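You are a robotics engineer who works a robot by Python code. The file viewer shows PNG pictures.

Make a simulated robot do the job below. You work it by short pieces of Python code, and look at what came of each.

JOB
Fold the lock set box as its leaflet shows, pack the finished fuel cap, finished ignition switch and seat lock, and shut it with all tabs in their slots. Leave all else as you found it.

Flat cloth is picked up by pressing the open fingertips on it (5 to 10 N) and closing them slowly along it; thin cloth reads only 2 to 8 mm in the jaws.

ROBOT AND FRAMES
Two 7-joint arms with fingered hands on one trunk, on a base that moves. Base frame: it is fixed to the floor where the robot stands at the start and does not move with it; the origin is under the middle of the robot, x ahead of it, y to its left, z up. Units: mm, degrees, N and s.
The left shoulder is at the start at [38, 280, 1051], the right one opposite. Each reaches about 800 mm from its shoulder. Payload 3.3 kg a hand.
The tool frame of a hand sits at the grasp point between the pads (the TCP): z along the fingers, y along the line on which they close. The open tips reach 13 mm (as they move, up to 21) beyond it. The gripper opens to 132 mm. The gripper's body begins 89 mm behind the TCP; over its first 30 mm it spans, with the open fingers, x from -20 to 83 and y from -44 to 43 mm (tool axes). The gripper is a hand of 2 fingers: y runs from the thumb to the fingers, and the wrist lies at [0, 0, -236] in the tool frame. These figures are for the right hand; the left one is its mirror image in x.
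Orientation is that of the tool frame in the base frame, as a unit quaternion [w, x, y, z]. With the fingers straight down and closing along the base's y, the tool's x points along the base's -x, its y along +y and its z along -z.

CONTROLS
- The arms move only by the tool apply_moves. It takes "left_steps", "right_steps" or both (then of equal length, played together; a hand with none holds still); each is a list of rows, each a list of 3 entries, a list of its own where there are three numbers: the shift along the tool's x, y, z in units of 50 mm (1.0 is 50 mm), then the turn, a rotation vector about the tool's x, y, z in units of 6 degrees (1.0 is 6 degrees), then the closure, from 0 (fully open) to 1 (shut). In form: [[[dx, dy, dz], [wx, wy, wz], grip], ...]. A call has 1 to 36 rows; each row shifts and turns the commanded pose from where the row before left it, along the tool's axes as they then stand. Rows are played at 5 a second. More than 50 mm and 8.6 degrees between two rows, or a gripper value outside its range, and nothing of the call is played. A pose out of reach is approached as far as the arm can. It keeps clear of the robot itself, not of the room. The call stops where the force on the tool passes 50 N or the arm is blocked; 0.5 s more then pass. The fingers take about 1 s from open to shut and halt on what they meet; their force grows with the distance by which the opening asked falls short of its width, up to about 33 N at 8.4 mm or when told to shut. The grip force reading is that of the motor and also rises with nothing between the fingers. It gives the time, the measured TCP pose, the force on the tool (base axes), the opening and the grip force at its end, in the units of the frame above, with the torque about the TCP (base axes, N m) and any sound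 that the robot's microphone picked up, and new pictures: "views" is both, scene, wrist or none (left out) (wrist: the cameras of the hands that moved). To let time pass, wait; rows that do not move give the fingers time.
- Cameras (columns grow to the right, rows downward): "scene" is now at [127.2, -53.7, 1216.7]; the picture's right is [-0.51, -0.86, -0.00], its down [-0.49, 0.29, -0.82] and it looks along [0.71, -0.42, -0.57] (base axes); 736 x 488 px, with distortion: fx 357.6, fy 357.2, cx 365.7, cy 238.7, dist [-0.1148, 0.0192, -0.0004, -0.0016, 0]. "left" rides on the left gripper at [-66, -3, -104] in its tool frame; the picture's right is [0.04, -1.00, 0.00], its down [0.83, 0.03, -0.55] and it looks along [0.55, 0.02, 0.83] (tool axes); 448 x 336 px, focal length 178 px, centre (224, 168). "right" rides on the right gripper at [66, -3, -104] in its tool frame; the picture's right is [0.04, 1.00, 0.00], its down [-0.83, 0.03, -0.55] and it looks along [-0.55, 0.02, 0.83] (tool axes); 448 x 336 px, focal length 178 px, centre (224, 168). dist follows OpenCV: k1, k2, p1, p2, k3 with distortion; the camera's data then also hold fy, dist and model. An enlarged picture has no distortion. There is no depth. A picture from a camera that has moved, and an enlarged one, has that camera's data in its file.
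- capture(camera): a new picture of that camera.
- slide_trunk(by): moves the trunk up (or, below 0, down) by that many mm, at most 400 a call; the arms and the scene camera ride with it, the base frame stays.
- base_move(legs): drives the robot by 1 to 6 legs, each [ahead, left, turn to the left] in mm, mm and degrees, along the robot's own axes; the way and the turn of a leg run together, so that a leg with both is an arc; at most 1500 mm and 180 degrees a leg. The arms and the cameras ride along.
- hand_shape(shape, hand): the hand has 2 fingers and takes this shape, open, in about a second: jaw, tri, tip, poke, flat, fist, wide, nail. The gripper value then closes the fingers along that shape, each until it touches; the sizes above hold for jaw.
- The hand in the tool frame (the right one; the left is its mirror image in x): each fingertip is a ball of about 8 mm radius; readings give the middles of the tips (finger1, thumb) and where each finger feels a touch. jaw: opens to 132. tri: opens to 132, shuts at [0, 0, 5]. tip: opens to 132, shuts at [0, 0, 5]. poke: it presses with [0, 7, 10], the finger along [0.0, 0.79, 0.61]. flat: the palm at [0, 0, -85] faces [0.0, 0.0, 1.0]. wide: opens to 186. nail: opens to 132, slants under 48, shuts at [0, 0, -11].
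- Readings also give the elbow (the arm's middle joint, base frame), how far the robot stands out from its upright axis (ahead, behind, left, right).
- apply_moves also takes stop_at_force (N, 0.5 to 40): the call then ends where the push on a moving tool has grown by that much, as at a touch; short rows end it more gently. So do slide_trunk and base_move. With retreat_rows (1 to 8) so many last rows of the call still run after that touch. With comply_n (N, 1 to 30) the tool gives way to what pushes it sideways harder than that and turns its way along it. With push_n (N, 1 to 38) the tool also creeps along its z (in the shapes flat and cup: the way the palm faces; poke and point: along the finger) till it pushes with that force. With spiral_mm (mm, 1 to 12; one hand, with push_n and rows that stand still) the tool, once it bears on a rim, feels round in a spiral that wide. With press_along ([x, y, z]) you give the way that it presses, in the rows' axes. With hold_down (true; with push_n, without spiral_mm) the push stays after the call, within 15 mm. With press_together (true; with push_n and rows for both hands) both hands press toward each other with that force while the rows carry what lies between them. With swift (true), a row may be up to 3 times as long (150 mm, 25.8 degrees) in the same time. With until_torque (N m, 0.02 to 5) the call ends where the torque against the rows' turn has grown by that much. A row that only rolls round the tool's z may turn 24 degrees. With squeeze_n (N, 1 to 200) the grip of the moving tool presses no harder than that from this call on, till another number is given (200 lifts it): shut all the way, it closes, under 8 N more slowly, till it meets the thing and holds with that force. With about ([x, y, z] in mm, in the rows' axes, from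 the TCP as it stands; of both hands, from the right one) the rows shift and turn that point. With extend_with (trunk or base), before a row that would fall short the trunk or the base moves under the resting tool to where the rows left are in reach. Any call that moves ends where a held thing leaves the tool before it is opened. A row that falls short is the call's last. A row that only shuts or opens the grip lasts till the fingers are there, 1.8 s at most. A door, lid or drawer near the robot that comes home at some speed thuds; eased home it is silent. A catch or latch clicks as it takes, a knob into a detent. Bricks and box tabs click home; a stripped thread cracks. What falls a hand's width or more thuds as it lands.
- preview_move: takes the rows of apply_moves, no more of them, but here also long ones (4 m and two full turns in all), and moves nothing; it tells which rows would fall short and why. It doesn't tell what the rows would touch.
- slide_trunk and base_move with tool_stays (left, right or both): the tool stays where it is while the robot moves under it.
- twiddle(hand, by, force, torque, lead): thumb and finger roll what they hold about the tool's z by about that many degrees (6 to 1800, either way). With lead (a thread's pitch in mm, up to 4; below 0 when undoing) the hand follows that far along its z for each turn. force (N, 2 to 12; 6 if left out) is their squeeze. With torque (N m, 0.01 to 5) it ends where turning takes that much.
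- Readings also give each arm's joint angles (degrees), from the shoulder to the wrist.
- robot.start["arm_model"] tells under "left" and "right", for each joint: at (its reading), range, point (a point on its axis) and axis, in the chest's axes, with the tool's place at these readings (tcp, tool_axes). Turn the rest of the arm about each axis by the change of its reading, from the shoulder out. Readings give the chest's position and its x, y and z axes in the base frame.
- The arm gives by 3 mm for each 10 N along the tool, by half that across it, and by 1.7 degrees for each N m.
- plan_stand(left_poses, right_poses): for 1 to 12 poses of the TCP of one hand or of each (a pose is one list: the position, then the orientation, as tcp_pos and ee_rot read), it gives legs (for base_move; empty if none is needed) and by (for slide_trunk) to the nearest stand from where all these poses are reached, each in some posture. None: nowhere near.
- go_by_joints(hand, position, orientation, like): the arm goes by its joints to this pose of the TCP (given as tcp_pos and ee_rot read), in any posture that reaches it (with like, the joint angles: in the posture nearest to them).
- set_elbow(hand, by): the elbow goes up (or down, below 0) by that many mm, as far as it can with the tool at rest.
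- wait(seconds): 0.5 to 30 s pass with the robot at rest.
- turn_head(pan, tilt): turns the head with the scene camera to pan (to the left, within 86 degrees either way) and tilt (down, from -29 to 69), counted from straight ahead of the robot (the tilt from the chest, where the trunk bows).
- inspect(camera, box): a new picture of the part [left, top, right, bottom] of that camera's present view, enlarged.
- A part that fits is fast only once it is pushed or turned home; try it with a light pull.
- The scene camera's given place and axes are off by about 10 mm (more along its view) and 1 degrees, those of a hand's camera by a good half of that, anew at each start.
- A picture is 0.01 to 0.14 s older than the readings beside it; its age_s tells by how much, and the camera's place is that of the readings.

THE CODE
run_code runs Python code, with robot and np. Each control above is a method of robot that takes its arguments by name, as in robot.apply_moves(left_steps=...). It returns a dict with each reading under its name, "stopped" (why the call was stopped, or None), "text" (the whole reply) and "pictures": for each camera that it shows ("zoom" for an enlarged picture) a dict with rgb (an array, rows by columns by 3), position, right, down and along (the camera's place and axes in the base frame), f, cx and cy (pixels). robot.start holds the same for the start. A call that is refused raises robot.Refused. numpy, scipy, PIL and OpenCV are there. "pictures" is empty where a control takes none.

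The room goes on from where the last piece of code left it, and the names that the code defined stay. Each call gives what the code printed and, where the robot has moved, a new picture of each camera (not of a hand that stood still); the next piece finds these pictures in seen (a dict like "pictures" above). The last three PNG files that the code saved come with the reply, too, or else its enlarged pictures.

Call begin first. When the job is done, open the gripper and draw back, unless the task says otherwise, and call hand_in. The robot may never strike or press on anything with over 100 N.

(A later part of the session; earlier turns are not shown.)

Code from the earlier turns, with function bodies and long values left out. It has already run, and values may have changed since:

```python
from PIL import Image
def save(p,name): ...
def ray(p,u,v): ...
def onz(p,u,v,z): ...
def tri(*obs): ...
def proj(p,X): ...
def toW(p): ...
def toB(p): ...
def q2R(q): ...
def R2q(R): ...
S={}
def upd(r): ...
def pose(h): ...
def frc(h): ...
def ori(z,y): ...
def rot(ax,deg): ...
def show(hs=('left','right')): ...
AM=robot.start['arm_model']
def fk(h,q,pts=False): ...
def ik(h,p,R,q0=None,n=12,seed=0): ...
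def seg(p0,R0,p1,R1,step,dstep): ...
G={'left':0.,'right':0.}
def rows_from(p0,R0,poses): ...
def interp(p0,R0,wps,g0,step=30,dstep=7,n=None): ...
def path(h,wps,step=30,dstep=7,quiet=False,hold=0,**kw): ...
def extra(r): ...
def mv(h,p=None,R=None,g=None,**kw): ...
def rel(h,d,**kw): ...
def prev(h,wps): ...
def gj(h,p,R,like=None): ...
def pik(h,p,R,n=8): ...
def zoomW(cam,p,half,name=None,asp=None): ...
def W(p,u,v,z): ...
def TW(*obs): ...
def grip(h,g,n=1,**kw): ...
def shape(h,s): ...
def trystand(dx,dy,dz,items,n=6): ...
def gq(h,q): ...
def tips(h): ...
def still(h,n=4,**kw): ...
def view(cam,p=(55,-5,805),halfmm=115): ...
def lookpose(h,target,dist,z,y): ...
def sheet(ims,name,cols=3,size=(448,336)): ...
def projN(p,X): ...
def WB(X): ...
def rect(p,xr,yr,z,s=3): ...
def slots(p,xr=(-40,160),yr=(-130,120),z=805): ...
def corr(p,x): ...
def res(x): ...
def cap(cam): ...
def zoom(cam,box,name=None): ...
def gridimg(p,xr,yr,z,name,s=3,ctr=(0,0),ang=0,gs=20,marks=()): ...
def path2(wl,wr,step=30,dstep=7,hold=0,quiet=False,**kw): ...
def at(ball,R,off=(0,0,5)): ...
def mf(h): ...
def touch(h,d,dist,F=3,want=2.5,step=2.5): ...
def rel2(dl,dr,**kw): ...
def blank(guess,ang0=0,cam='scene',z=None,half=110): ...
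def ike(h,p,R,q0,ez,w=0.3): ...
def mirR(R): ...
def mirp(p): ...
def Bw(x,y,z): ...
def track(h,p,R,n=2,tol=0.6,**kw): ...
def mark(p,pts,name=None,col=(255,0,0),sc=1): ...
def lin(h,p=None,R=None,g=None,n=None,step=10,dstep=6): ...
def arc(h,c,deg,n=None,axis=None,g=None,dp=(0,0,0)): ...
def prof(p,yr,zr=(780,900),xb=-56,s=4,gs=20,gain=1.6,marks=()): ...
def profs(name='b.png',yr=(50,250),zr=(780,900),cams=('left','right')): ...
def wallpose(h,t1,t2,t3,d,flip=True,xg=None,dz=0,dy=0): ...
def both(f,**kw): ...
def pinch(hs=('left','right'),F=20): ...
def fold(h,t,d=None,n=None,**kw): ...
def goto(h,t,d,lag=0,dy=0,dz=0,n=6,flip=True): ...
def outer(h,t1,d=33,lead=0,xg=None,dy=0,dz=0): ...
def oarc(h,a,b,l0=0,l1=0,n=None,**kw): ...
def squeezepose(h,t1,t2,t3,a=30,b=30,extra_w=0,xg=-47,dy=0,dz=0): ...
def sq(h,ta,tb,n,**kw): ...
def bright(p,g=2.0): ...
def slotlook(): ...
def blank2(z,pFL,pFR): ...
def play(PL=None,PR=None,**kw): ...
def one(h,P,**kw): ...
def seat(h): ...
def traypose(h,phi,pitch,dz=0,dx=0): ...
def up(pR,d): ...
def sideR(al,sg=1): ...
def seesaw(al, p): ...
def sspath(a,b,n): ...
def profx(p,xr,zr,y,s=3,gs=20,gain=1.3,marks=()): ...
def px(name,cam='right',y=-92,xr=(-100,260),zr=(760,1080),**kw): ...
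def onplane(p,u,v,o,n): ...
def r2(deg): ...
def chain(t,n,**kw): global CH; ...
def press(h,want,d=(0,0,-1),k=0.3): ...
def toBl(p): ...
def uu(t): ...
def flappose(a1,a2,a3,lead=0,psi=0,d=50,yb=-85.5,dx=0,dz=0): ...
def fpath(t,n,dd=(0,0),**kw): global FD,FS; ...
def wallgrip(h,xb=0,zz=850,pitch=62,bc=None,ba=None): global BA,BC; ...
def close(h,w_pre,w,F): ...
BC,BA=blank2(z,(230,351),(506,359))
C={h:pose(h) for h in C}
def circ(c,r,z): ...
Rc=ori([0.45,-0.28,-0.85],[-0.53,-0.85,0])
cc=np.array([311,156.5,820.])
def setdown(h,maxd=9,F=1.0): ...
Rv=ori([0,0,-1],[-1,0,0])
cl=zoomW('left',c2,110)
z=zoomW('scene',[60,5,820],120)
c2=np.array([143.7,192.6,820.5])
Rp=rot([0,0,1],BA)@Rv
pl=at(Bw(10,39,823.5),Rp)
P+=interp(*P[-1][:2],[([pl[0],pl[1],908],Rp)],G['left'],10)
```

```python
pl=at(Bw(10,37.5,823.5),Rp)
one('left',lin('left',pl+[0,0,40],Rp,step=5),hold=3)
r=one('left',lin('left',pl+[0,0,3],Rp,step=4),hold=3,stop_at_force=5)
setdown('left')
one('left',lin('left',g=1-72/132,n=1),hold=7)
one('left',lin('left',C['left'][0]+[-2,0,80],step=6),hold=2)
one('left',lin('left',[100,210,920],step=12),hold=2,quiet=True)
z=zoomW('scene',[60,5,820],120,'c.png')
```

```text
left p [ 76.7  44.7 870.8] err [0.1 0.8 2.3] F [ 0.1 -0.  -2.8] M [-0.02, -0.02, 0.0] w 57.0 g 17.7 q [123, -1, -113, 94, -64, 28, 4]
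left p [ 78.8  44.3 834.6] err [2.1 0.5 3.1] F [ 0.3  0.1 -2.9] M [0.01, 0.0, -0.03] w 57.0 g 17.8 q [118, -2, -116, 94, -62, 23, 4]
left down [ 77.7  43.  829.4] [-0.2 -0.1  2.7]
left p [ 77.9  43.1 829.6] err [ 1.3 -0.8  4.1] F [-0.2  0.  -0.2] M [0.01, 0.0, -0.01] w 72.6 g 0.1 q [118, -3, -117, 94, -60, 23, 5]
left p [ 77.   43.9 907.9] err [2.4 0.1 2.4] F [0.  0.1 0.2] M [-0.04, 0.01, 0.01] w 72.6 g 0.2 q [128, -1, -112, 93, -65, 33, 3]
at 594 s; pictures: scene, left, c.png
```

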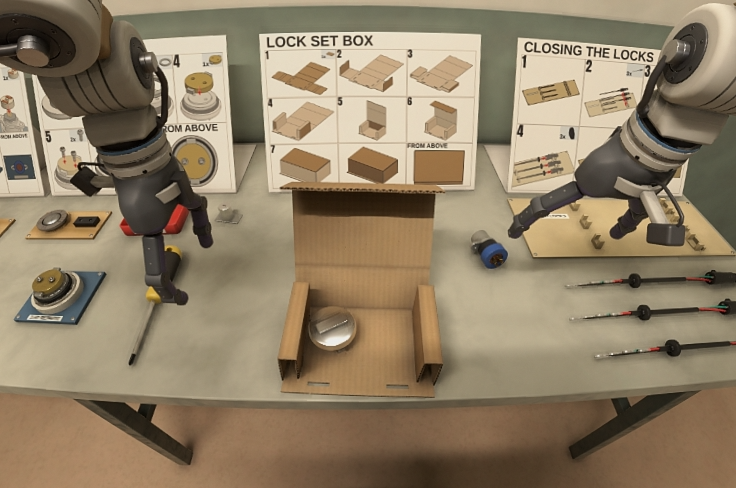

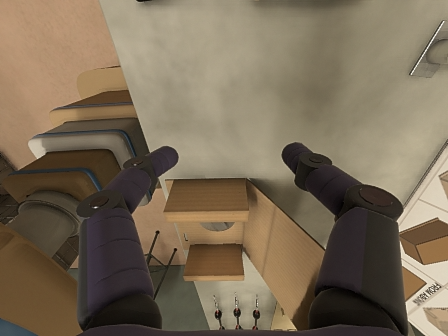

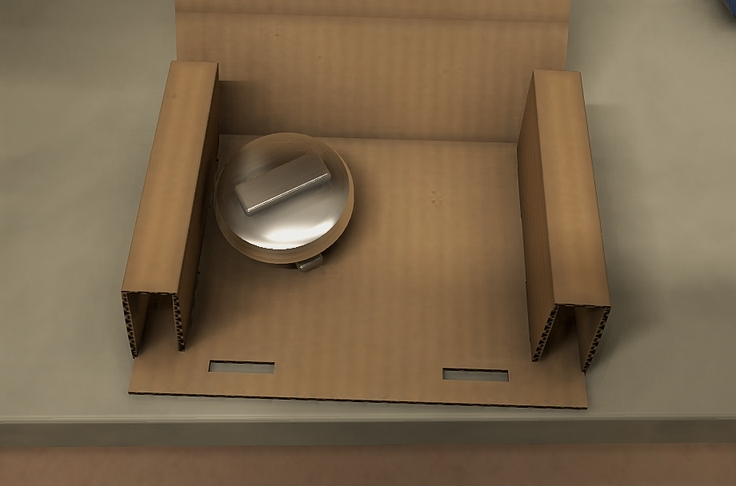

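```python
Rs=ori([0,0,-1],[-0.225,0.974,0]);gs=np.array([212.7,-210.7,821.6])
print(ik('right',at(gs,Rs),Rs,q0=np.array(S['right_joint angles']),n=1))
one('right',lin('right',at(gs+[0,0,70],Rs),Rs,g=1-60/132,step=12),hold=6)
C['right']=(pose('right')[0],Rs)
one('right',lin('right',at(gs+[0,0,38],Rs),Rs,step=8),hold=3)
ax=np.array([0.967,0.223,-0.12]);e1=np.array([-0.225,0.974,0]);e2=np.cross(ax,e1);f0=np.array([203,-212.8,822.8])
ring=lambda d,r:[f0+d*ax+r*(np.cos(t)*e1+np.sin(t)*e2) for t in np.linspace(0,2*np.pi,24)]
cl=zoomW('right',gs,130);mark(cl,ring(0,21)+ring(16,21)+ring(62,14),'a.png',sc=2);
```

```text
[(np.float64(0.07976703442680634), np.float64(18.035270501883446), array([ 110.8,    5.2, -128.8,   58.6,  -66. ,   33.7,   41.9]))]
right p [ 212.9 -208.7  896.1] err [ 0.2  2.  -0.5] F [ 0.2  0.1 -0.2] M [0.0, -0.01, -0.02] w 59.9 g 0.0 q [120, 4, -131, 59, -69, 43, 41]
right p [ 211.4 -213.   864.2] err [-1.3 -2.3 -0.4] F [-0.1  0.1  0. ] M [0.02, 0.04, 0.01] w 59.9 g 0.1 q [117, 6, -130, 61, -67, 38, 43]
at 599 s; pictures: scene, right, a.png
```

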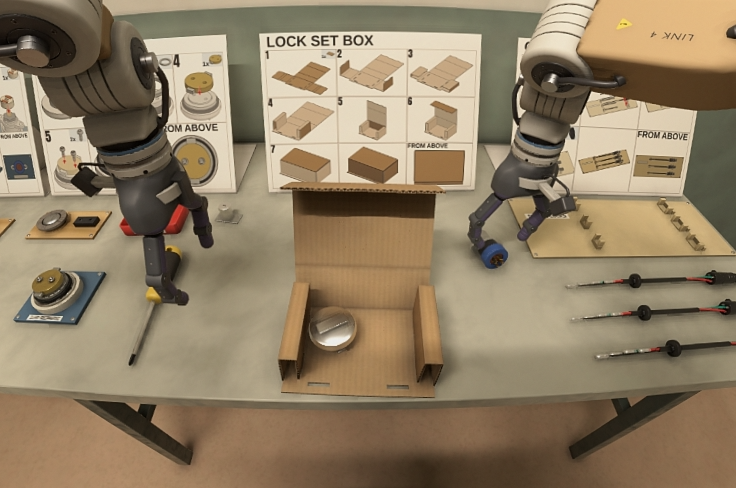

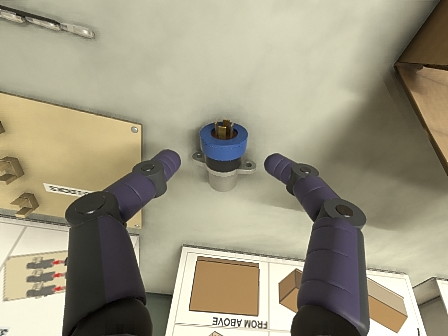

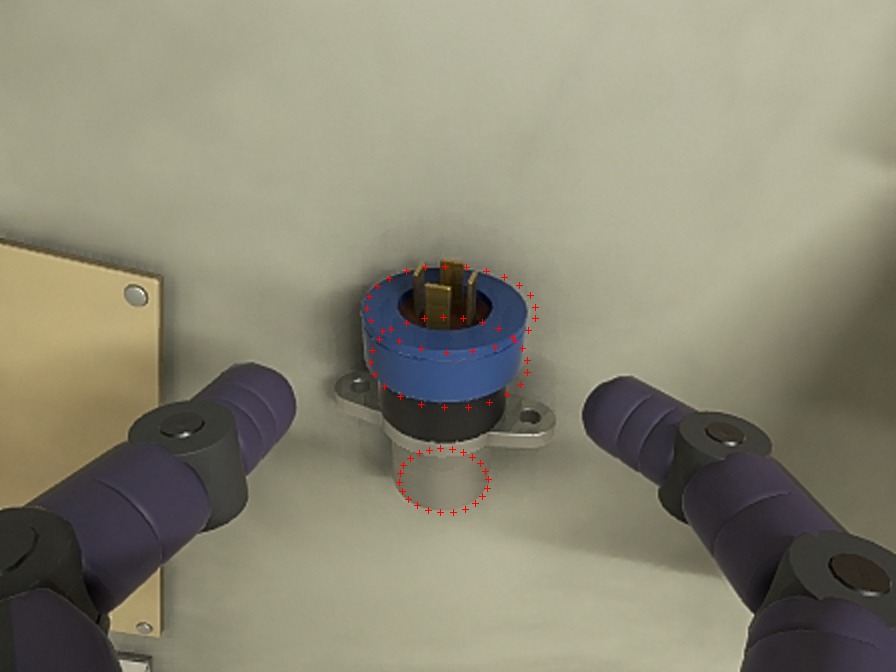

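```python
import inspect as _i
print(C, G, gs, Rs)
show()
```

```text
{'left': (array([100., 210., 920.]), array([[-0., -1.,  0.],
       [-1.,  0.,  0.],
       [ 0.,  0., -1.]])), 'right': (array([ 212.7, -210.7,  864.6]), array([[-1. , -0.2,  0. ],
       [-0.2,  1. ,  0. ],
       [ 0. ,  0. , -1. ]]))} {'left': 0.4545454545454546, 'right': 0.5454545454545454} [ 212.7 -210.7  821.6] [[-1.  -0.2  0. ]
 [-0.2  1.   0. ]
 [-0.   0.  -1. ]]
left p [102.2 209.8 921.5] z [0.0, 0.0, -1.0] y [-1.0, 0.03, 0.0] F [-0.8  0.3  0. ] w 72.6 g 0.0 q [134, 24, -122, 104, -68, 32, -16]
right p [ 211.4 -213.   864.2] z [-0.0, 0.0, -1.0] y [-0.22, 0.98, 0.0] F [-0.1  0.1 -0.4] w 59.9 g 0.1 q [117, 6, -130, 61, -67, 38, 43]
at 599 s; pictures: none, as the robot has not moved
```

```python
one('right',lin('right',at(gs,Rs),Rs,step=6),stop_at_force=6)
show('right'); print(tips('right'))
zoomW('scene',gs,60,'a.png')
```

```text
right p [ 212.  -212.5  826.9] err [-0.7 -1.8  0.3] F [0.1 0.6 0. ] M [0.02, -0.03, 0.0] w 59.9 g 0.1 q [112, 6, -129, 62, -65, 33, 44]
right p [ 212.  -212.5  826.9] z [-0.0, 0.0, -1.0] y [-0.22, 0.98, 0.0] F [0.1 0.6 0. ] w 59.9 g 0.1 q [112, 6, -129, 62, -65, 33, 44]
[array([ 203.5, -174.8,  822.7]), array([ 221.2, -249.1,  823.1])]
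at 601 s; pictures: scene, right, a.png
```

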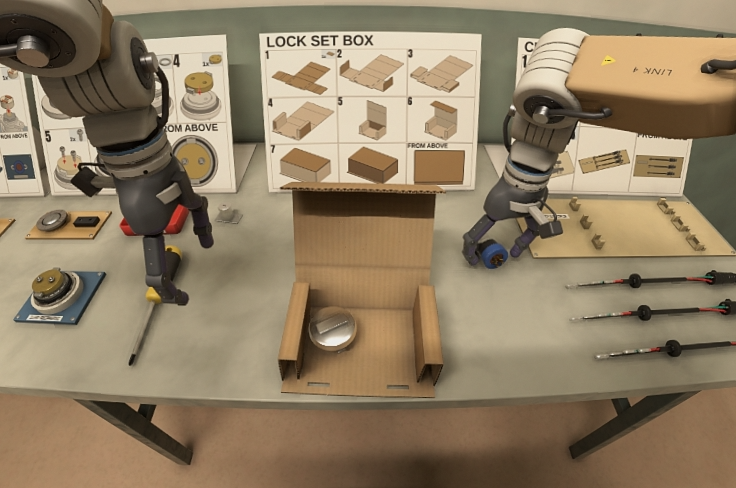

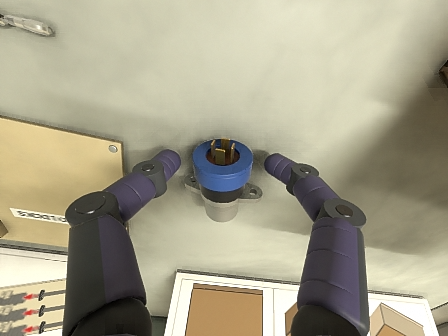

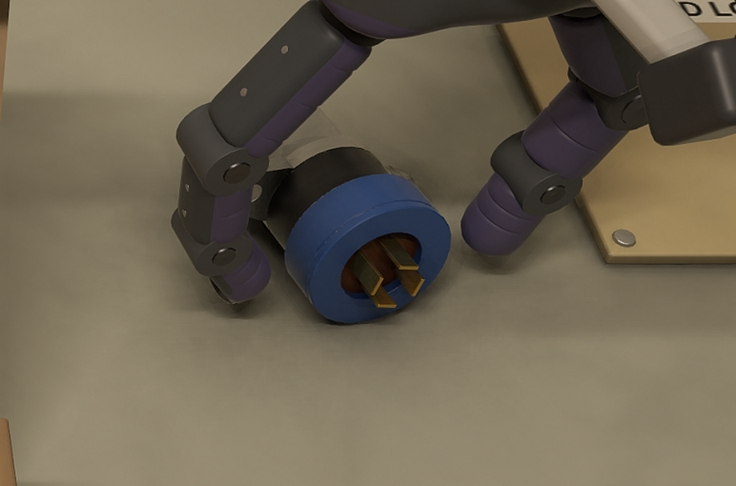

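```python
close('right',48,28,20)
print(tips('right'))
one('right',lin('right',C['right'][0]+[0,0,20],step=5),hold=3)
print(mf('right'),S['right_width'],S['right_torque'] if 'right_torque' in S else None)
zoomW('scene',gs+[0,0,20],60,'a.png')
```

```text
right width 36.0 grip 19.9 [[-1.1, 20.8, 5.0], [0.2, -20.3, 3.6]] [-0.1 -0.1 -0.1]
[array([ 205.8, -187.6,  821.1]), array([ 218.3, -237.8,  822.5])]
right p [ 210.9 -212.9  845.4] err [-1.8 -2.2 -1.2] F [ 0.3  0.  -2.2] M [-0.02, 0.06, 0.0] w 36.0 g 20.0 q [114, 6, -128, 62, -67, 35, 43]
[ 0.3  0.  -2.2] 36.0 None
at 606 s; pictures: scene, right, a.png
```

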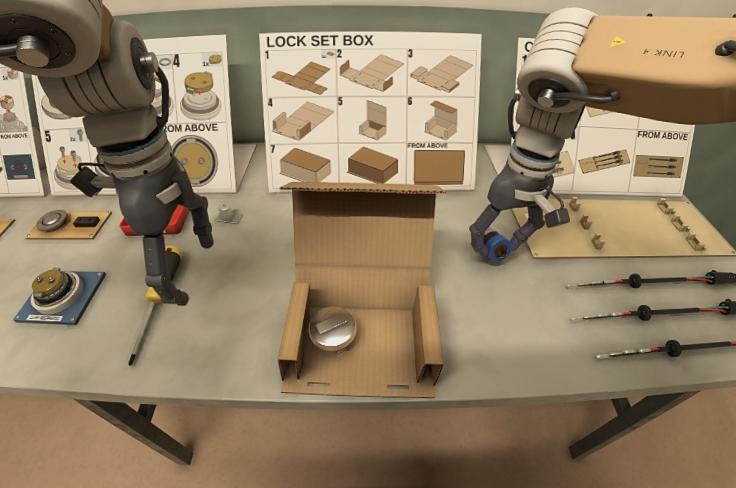

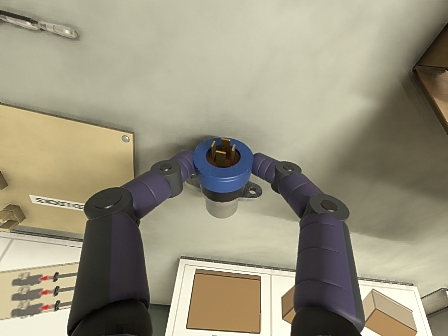

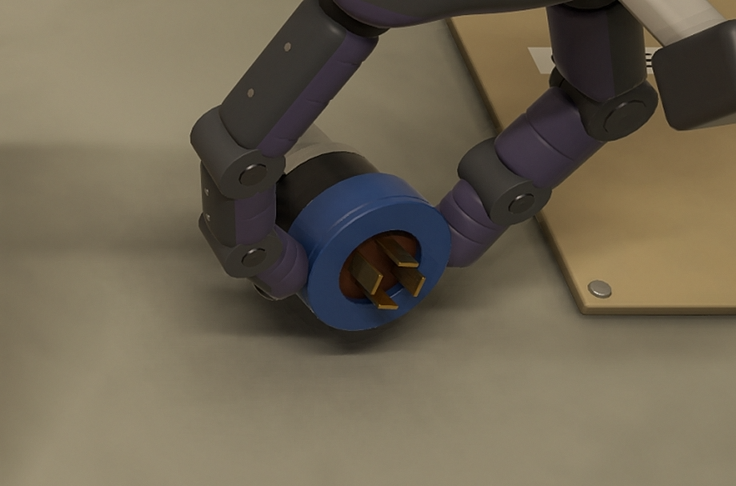

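```python
Rp=rot([0,0,1],BA)@ori([0,0,-1],[-1,0,0])
p1=np.array([205,-210,915.])
one('right',lin('right',p1,step=12))
p2=Bw(5,-190,915)
print(ik('right',p2,Rp,S['right_joints']) if False else '')
one('right',lin('right',p2,Rp,step=14,dstep=6),hold=1)
print(mf('right'))
```

```text
right p [ 203.5 -211.6  914.5] err [-1.5 -1.6 -0.5] F [-0.   0.1 -1.7] M [-0.01, 0.07, 0.0] w 36.0 g 19.9 q [123, 5, -128, 61, -73, 42, 40]

right p [  66.4 -184.8  915.6] err [ 1.3 -1.4  0.6] F [ 0.7  0.3 -2. ] M [-0.06, -0.01, 0.03] w 36.0 g 20.2 q [133, 19, -117, 112, -64, 30, 3]
[ 0.3  0.  -2.2]
at 612 s; pictures: scene, right
```

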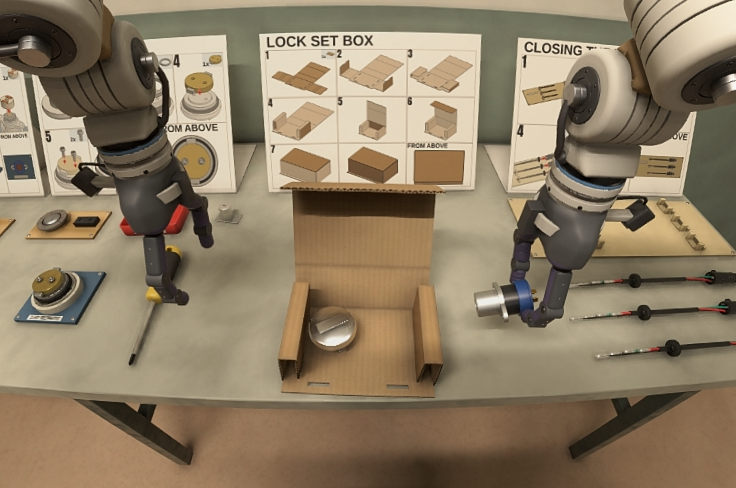

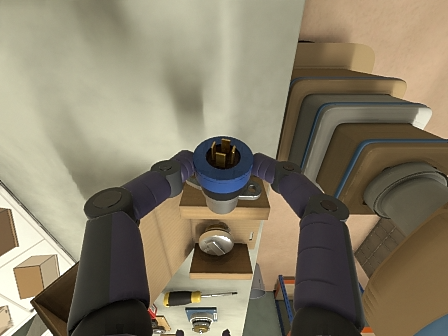

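```python
one('right',lin('right',Bw(3,-47,910),Rp,step=12),hold=2,stop_at_force=6)
zoomW('scene',Bw(0,-20,860),110,'a.png')
Image.fromarray(cap('right')['rgb']).resize((896,672)).save('b.png')
```

```text
right p [ 65.9 -40.9 911.4] err [-1.3 -0.5  1.4] F [ 0.1  0.1 -2.3] M [-0.06, 0.02, -0.02] w 35.6 g 20.4 q [129, -7, -112, 90, -63, 35, 10]
at 618 s; pictures: scene, right, a.png, b.png
```

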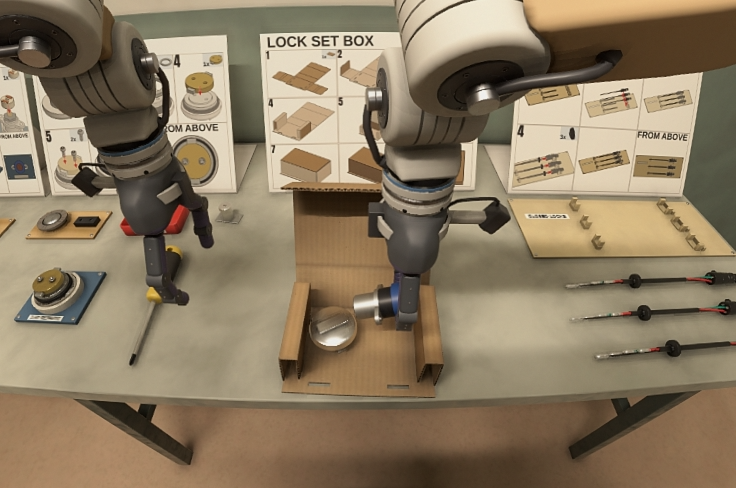

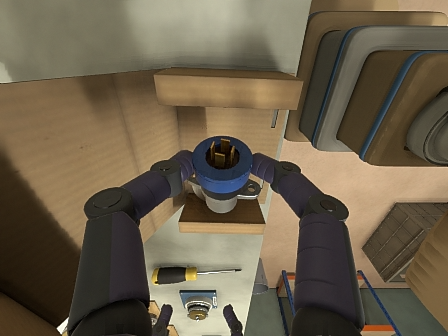

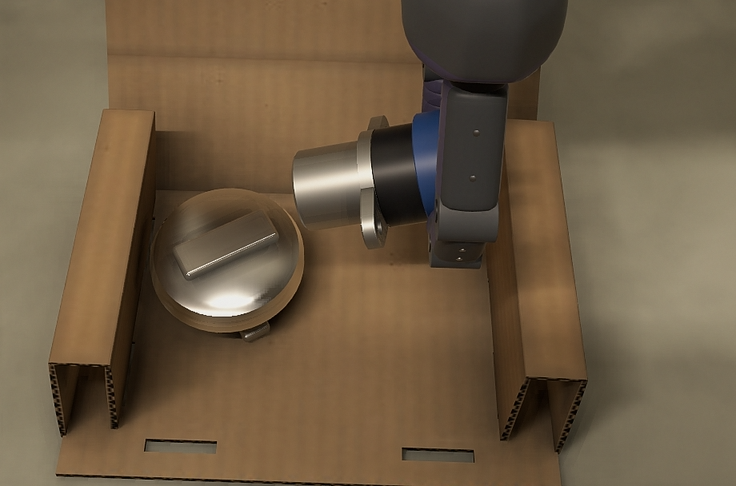

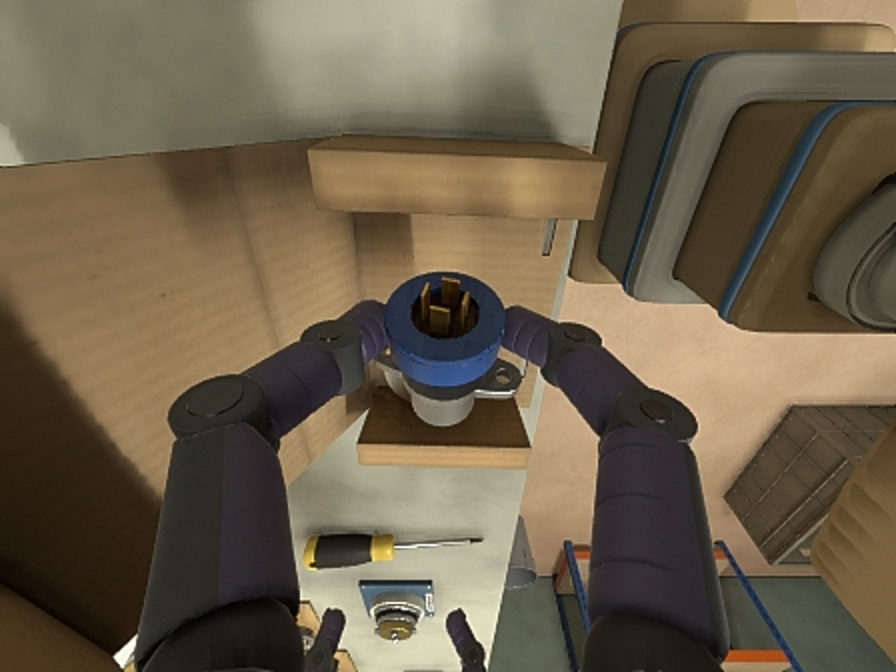

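```python
one('right',lin('right',Bw(3,-48,843),Rp,step=5),hold=3,stop_at_force=3)
print(mf('right'),toBl(pose('right')[0]))
zoomW('scene',Bw(0,-20,830),90,'a.png')
Image.fromarray(cap('right')['rgb']).resize((896,672)).save('b.png')
```

```text
right p [ 67.1 -43.9 843.8] err [-0.1 -2.5  0.8] F [-0.2 -0.9 -1.6] M [0.01, -0.04, 0.0] w 35.6 g 20.2 q [120, -8, -115, 92, -60, 26, 12]
[-0.2 -0.9 -1.6] [  3.  -50.5 843.8]
at 622 s; pictures: scene, right, a.png, b.png
```

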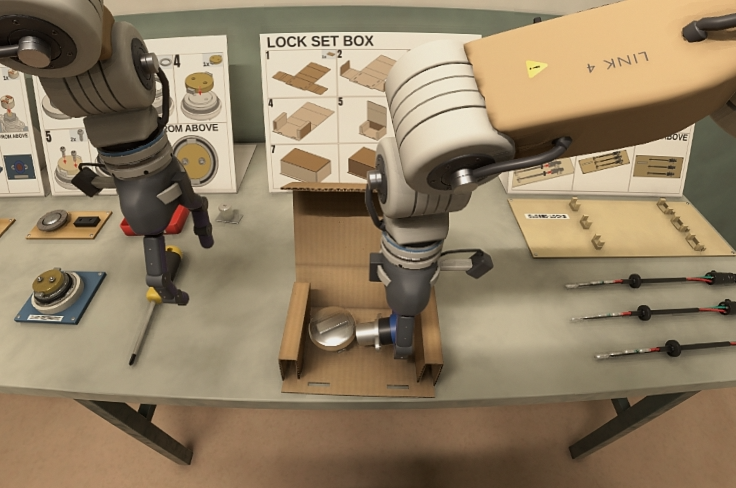

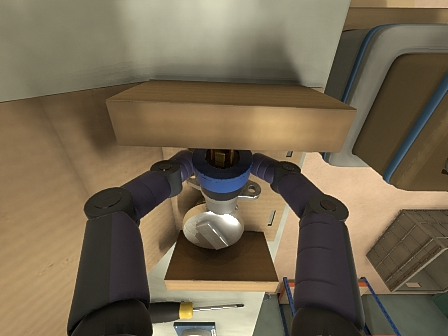

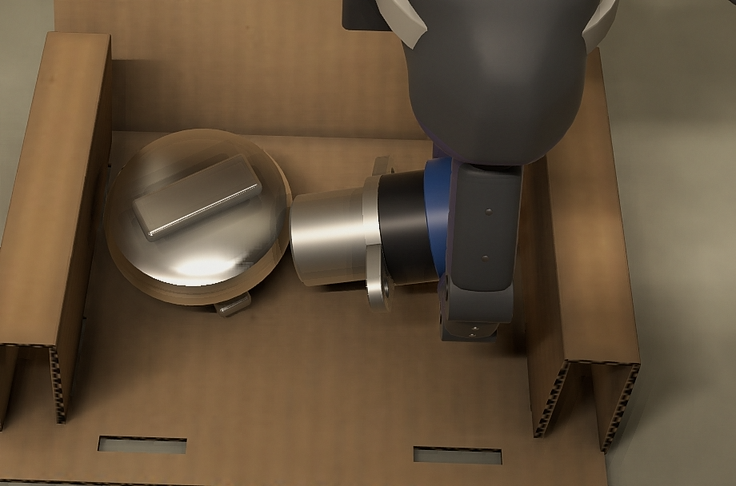

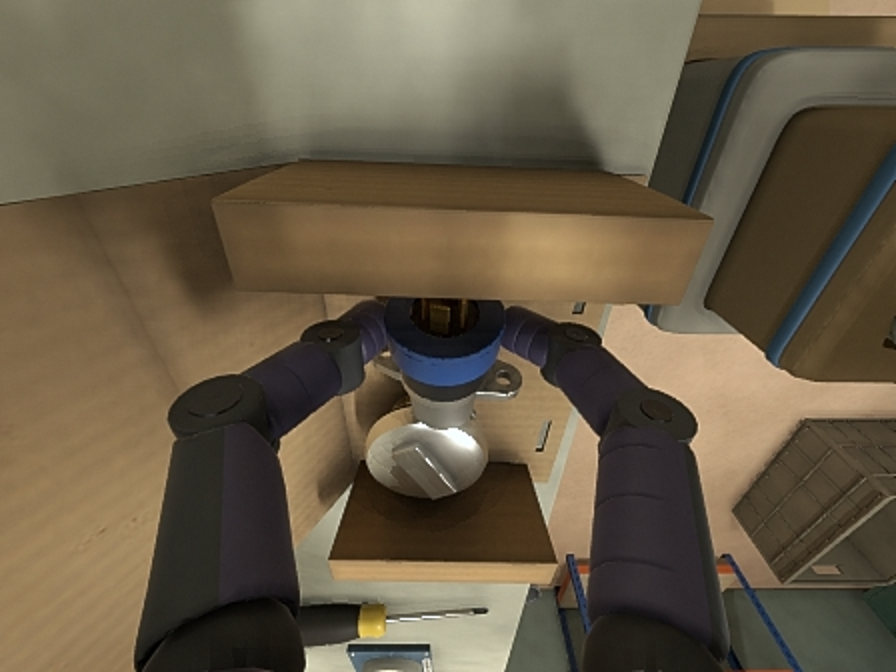

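```python
one('right',lin('right',Bw(2,-47.5,832),Rp,step=3),hold=4,stop_at_force=3)
print(mf('right'),toBl(pose('right')[0]))
setdown('right',maxd=8,F=0.3)
zoomW('scene',Bw(0,-20,830),90,'a.png')
```

```text
right p [ 65.1 -43.1 832.7] err [-1.1 -2.2  0.7] F [-0.1 -1.4 -0.6] M [0.07, 0.01, 0.0] w 35.4 g 19.7 q [119, -8, -116, 92, -60, 24, 12]
[-0.1 -1.4 -0.6] [  1.  -49.7 832.7]
right down [ 65.3 -42.8 828.6] [ 0.7 -0.5  0.3]
at 628 s; pictures: scene, right, a.png
```

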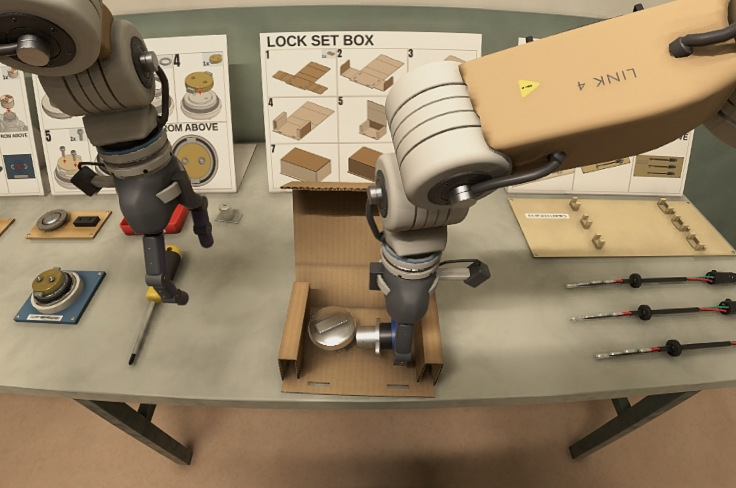

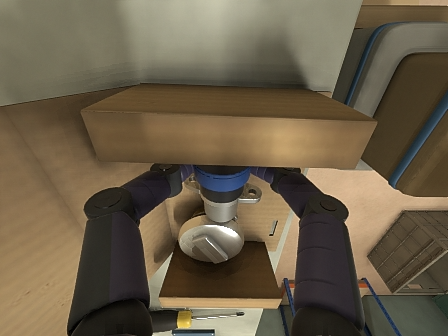

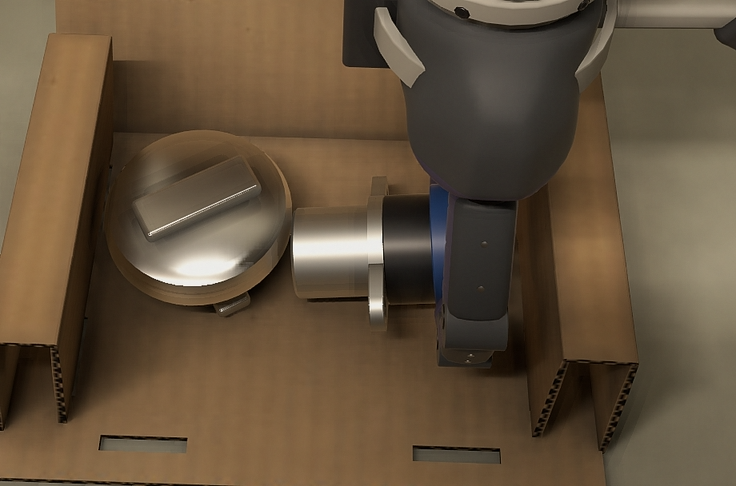

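```python
one('right',lin('right',g=1-52/132,n=2),hold=6)
one('right',lin('right',Bw(2,-47.5,915),step=8),stop_at_force=5)
one('right',lin('right',Bw(5,-190,925),step=14))
zoomW('scene',Bw(0,-0,830),110,'a.png')
zoomW('scene',[323,258,815],45,'b.png')
```

```text
right p [ 65.4 -42.8 828.1] err [-0.8 -1.9  0.1] F [0.1 0.  0.2] M [-0.01, 0.04, 0.0] w 52.5 g 0.1 q [119, -8, -117, 92, -58, 24, 13]
right p [ 65.6 -42.4 915.1] err [-0.6 -1.5  0.1] F [0.6 0.1 1. ] M [0.0, 0.0, 0.03] w 52.5 g 0.1 q [130, -6, -112, 90, -63, 36, 10]
right p [  64.7 -185.4  925.3] err [-0.3 -2.   0.3] F [-0.1 -0.3  0. ] M [-0.05, 0.03, -0.02] w 52.5 g 0.1 q [134, 19, -116, 112, -65, 31, 3]
at 638 s; pictures: scene, right, a.png, b.png
```

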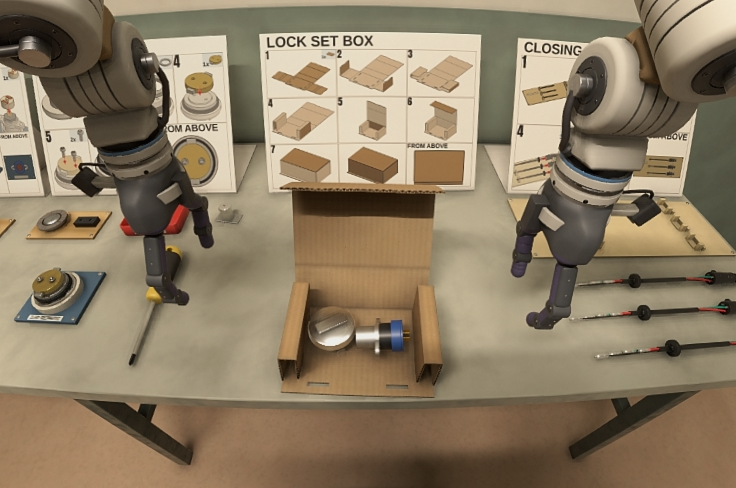

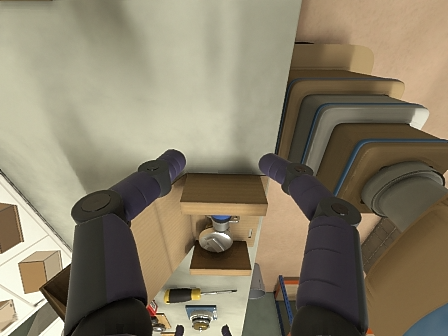

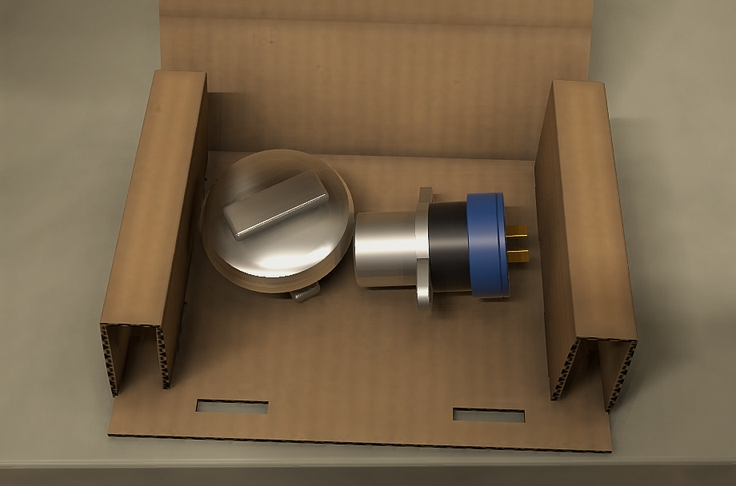

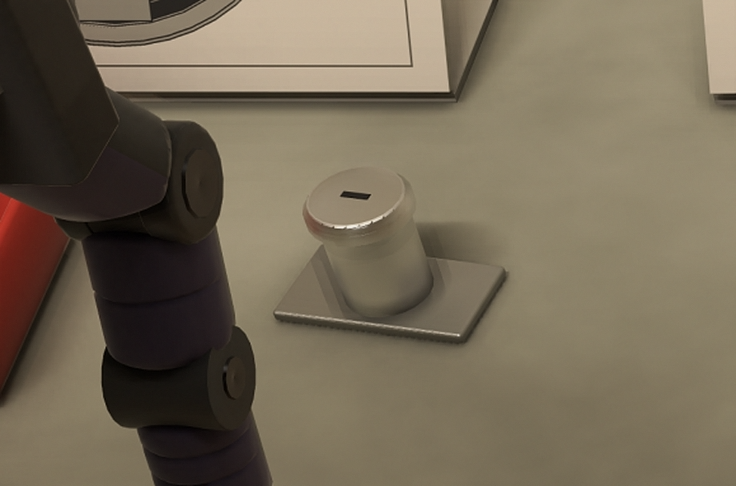

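```python
print(AM['left']['range'])
q0=np.array(S['left_joint angles'])
for pit in (55,65,75):
  a=np.radians(pit)
  for sg in (1,-1):
    R=ori([np.cos(a),0,-np.sin(a)],[0,sg,0])
    for p in ([323,258,822],[323,258,900],Bw(-39,18,900),Bw(-39,18,825)):
        q,e=ike('left',np.array(p,float),R,q0,1150)
        print(pit,sg,np.round(p),np.round(q).astype(int),round(e,1))
z=zoomW('left',[323,258,815],60,'a.png')
```

```text
[[-66.0, 170.0], [-23.0, 147.0], [-147.0, 147.0], [2.0, 144.0], [-84.0, 84.0], [-115.0, 115.0], [-172.0, 172.0]]
55 1 [323 258 822] [ 103   28 -116   76  -48  -13 -132] 0.0
55 1 [323 258 900] [ 108   29 -104   76  -62  -11 -134] 0.0
55 1 [ 27.  26. 900.] [128 -17 -98 128 -84  -5 -36] 0.2
55 1 [ 27.  26. 825.] [ 116  -23 -110  125  -84  -18  -31] 0.8
55 -1 [323 258 822] [ 101   29 -112   75  -50  -15   46] 0.0
55 -1 [323 258 900] [ 106   30 -101   75  -63  -13   44] 0.0
55 -1 [ 27.  26. 900.] [128 -17 -98 128 -84  -5 144] 0.2
55 -1 [ 27.  26. 825.] [ 116  -23 -110  125  -84  -18  148] 0.9
65 1 [323 258 822] [ 104   20 -118   59  -55    4 -136] 0.0
65 1 [323 258 900] [ 111   19 -112   57  -65    7 -140] 0.1
65 1 [ 27.  26. 900.] [124  -9 -95 122 -82   2 -50] 0.1
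65 1 [ 27.  26. 825.] [ 116  -14 -107  121  -77  -11  -47] 0.1
65 -1 [323 258 822] [ 102   20 -112   57  -58    1   40] 0.0
65 -1 [323 258 900] [ 109   20 -106   55  -69    4   37] 0.0
65 -1 [ 27.  26. 900.] [124  -9 -95 122 -82   2 130] 0.1
65 -1 [ 27.  26. 825.] [ 116  -14 -107  121  -77  -11  133] 0.1
75 1 [323 258 822] [ 103    4 -141   34  -51   36 -134] 0.2
75 1 [323 258 900] [ 112    2 -146   33  -55   47 -136] 0.2
75 1 [ 27.  26. 900.] [121  -4 -94 114 -80  10 -62] 0.1
75 1 [ 27.  26. 825.] [ 113   -7 -105  114  -74   -2  -60] 0.1
75 -1 [323 258 822] [ 102    4 -139   31  -54   36   42] 0.3
75 -1 [323 258 900] [ 111    1 -145   30  -57   47   42] 0.3
75 -1 [ 27.  26. 900.] [121  -4 -94 114 -80  10 118] 0.1
75 -1 [ 27.  26. 825.] [ 113   -7 -105  114  -74   -2  120] 0.1
at 638 s; pictures: a.png
```

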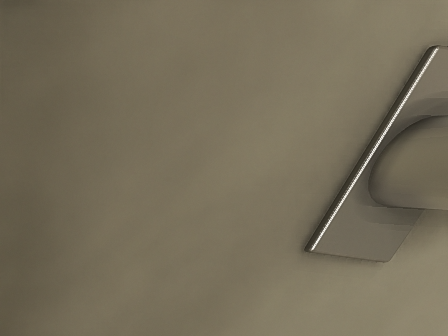

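```python
def Rpit(pit,yaw=0,sg=-1):
    a=np.radians(pit);return rot([0,0,1],yaw)@ori([np.cos(a),0,-np.sin(a)],[0,sg,0])
Rk=Rpit(65,-8)
one('left',lin('left',np.array([200,230,925.]),Rpit(75,-30),step=14),stop_at_force=8) if False else None
one('left',lin('left',np.array([220,240,915.]),Rpit(68,-8),g=1-48/132,step=12,dstep=6))
gk=np.array([323.2,257.7,820.])
one('left',lin('left',at(gk,Rk)-Rk[:,2]*55,Rk,step=12),hold=2)
z=zoomW('left',[323,258,818],60,'a.png')
z2=zoomW('scene',[323,258,830],70,'b.png')
```

```text
left p [222.3 240.7 916.6] err [2.3 0.7 1.6] F [ 1.   0.1 -1.3] M [0.01, -0.03, -0.02] w 48.1 g 0.0 q [124, 32, -116, 96, -65, 6, 56]
left p [299.7 260.  876.5] err [ 1.6 -1.2  2.1] F [0.3 0.  0.2] M [-0.02, -0.01, -0.01] w 48.1 g 0.1 q [115, 27, -120, 74, -56, 8, 42]
at 644 s; pictures: scene, left, a.png, b.png
```

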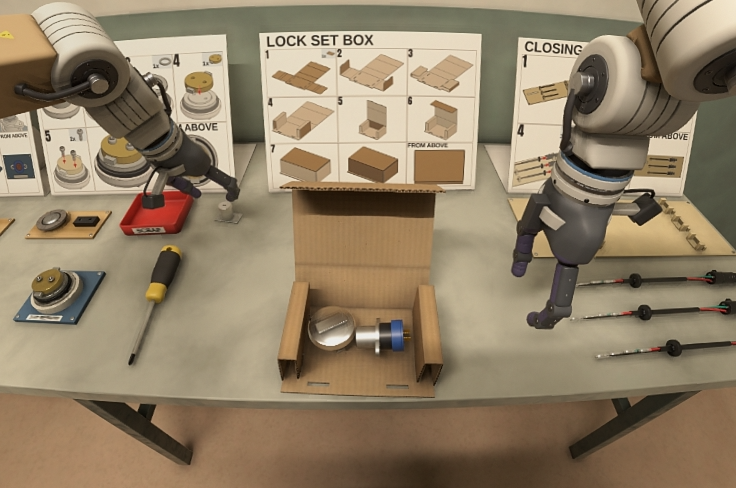

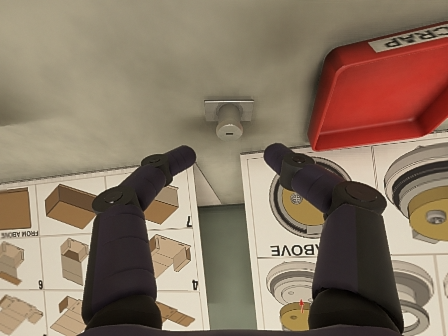

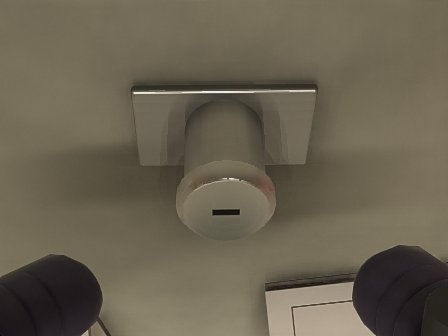

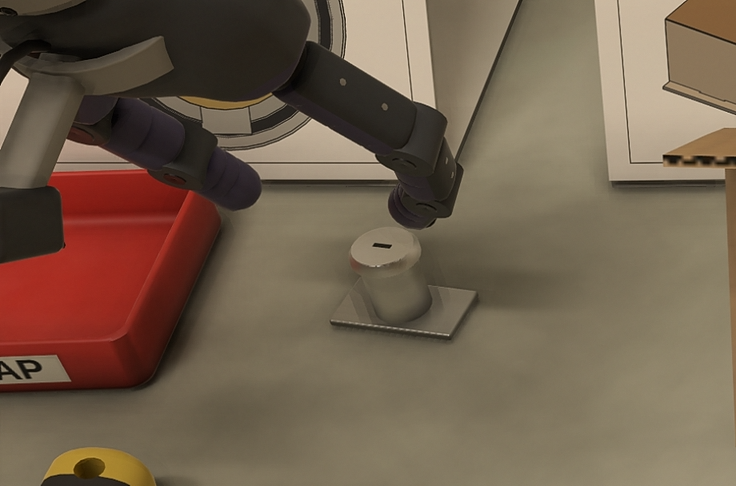

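```python
print(TW((z,226,212),(z2,382,245)))
print(W(z,226,212,831.9),W(z2,382,245,831.9))
for u,v in [(133,92),(317,91),(139,165),(306,164)]: print(W(z,u,v,803))
print(W(z2,331,320,803),W(z2,451,334,803),W(z2,478,290,803))
print(W(z2,218,215,822),W(z2,135,345,822))
```

```text
(array([322.9, 257.9, 832.9]), [0.0, 0.0])
[323.9 257.8 831.9] [324.  258.5 831.9]
[307.2 237.2 803. ]
[315.5 283.2 803. ]
[331.7 232.2 803. ]
[340.3 279.3 803. ]
[315. 283. 803.] [307.6 236.4 803. ] [332.4 232.4 803. ]
[353.1 331.8 822. ] [280.5 335.7 822. ]
at 644 s; pictures: none, as the robot has not moved
```

```python
Rk=Rpit(65,-10); gk=np.array([323.6,258.,819.])
e=pose('left')[0]-C['left'][0]
one('left',lin('left',at(gk,Rk)-e-Rk[:,2]*25,Rk,g=1-42/132,step=8),hold=2)
e=pose('left')[0]-C['left'][0]
one('left',lin('left',at(gk,Rk)-e,Rk,step=5),hold=2,stop_at_force=5)
print(tips('left'),np.mean(tips('left'),0))
z2=zoomW('scene',[323,258,830],70,'b.png')
```

```text
left p [312.6 261.5 846. ] err [3.1 0.1 1.9] F [-0.  -0.3 -0. ] M [0.02, -0.03, 0.02] w 41.6 g 0.1 q [110, 25, -121, 68, -52, 8, 37]
left p [321.2 257.4 824.6] err [ 2.8 -0.9  3. ] F [ 0.6 -0.3 -0. ] M [0.01, 0.0, 0.01] w 41.6 g 0.1 q [106, 23, -121, 64, -50, 8, 36]
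[array([318.2, 228.9, 819.4]), array([329.1, 286.1, 820.1])] [323.6 257.5 819.7]
at 647 s; pictures: scene, left, b.png
```

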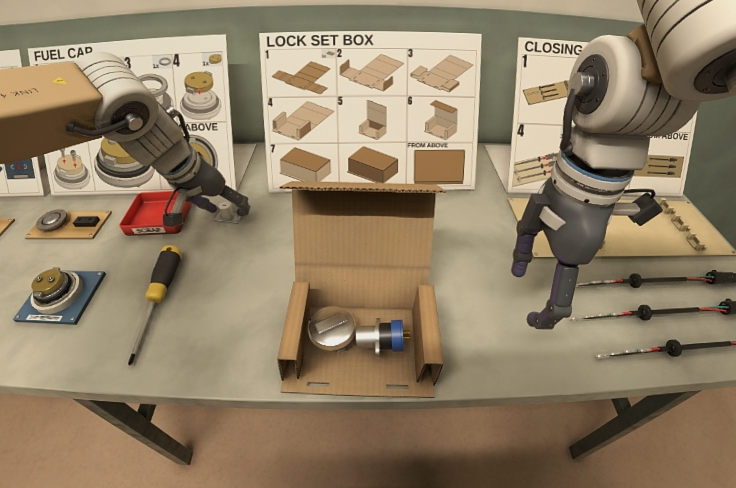

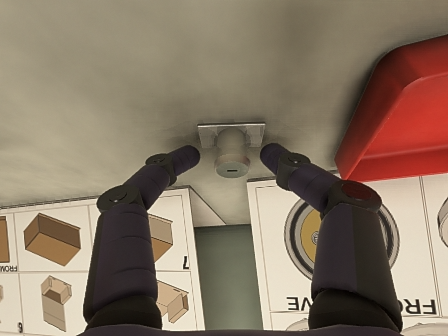

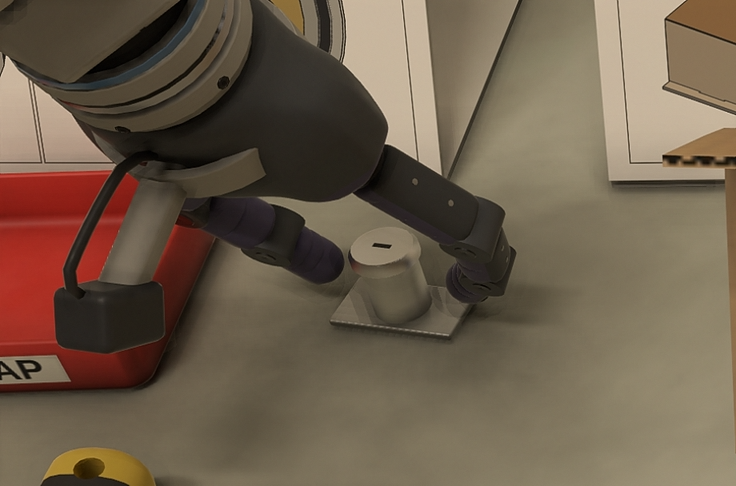

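```python
close('left',28,10,12)
print(tips('left'))
one('left',lin('left',C['left'][0]+[-5,0,25],step=5),hold=3)
z2=zoomW('scene',[318,258,845],70,'b.png')
```

```text
left width 16.8 grip 12.0 [[0.0, 11.9, 5.2], [0.1, -8.7, 4.1]] [-0.  -0.1  0. ]
[array([321. , 240.6, 820.1]), array([326. , 272. , 821.1])]
left p [316.4 258.6 848.4] err [2.9 0.4 1.8] F [ 0.1 -0.  -0.5] M [-0.01, -0.01, 0.01] w 16.7 g 12.2 q [109, 24, -122, 66, -51, 9, 38]
at 653 s; pictures: scene, left, b.png
```

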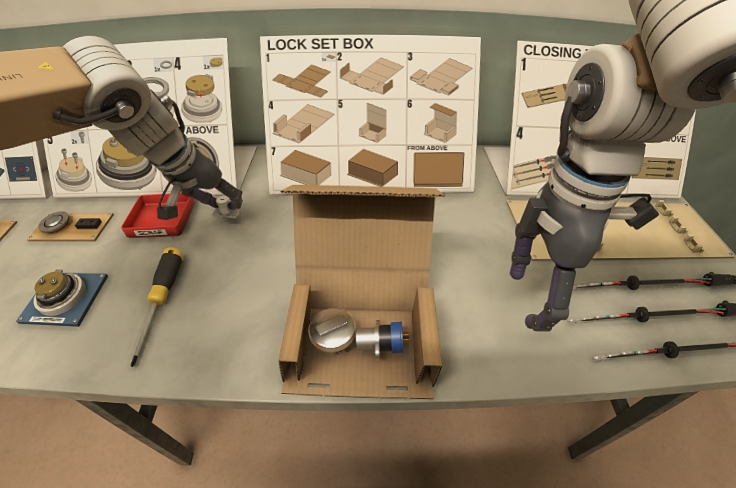

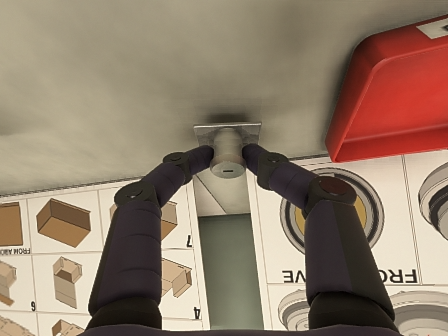

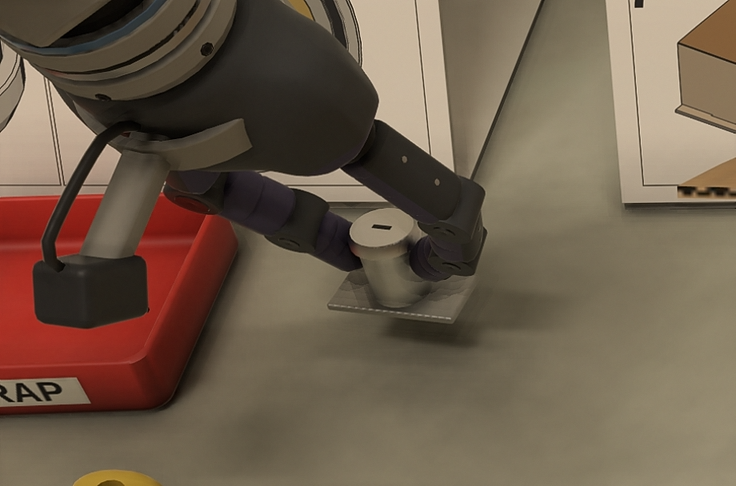

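```python
Rb=Rpit(65,BA)
one('left',lin('left',np.array([280,245,915.]),step=12))
z=zoomW('scene',Bw(-10,10,815),80,'a.png')
one('left',lin('left',np.array([50,190,915.]),Rb,step=15),hold=1)
```

```text
left p [282.3 244.9 917.5] err [ 2.3 -0.1  2.5] F [0.6 0.4 0. ] M [-0.02, 0.0, 0.01] w 16.7 g 12.1 q [119, 28, -117, 79, -60, 8, 43]
left p [ 52.5 190.  917.7] err [2.5 0.  2.7] F [-0.8  0.1 -0.8] M [-0.01, -0.01, -0.02] w 17.0 g 11.6 q [150, 20, -128, 144, -51, -2, 112]
at 659 s; pictures: scene, left, a.png
```

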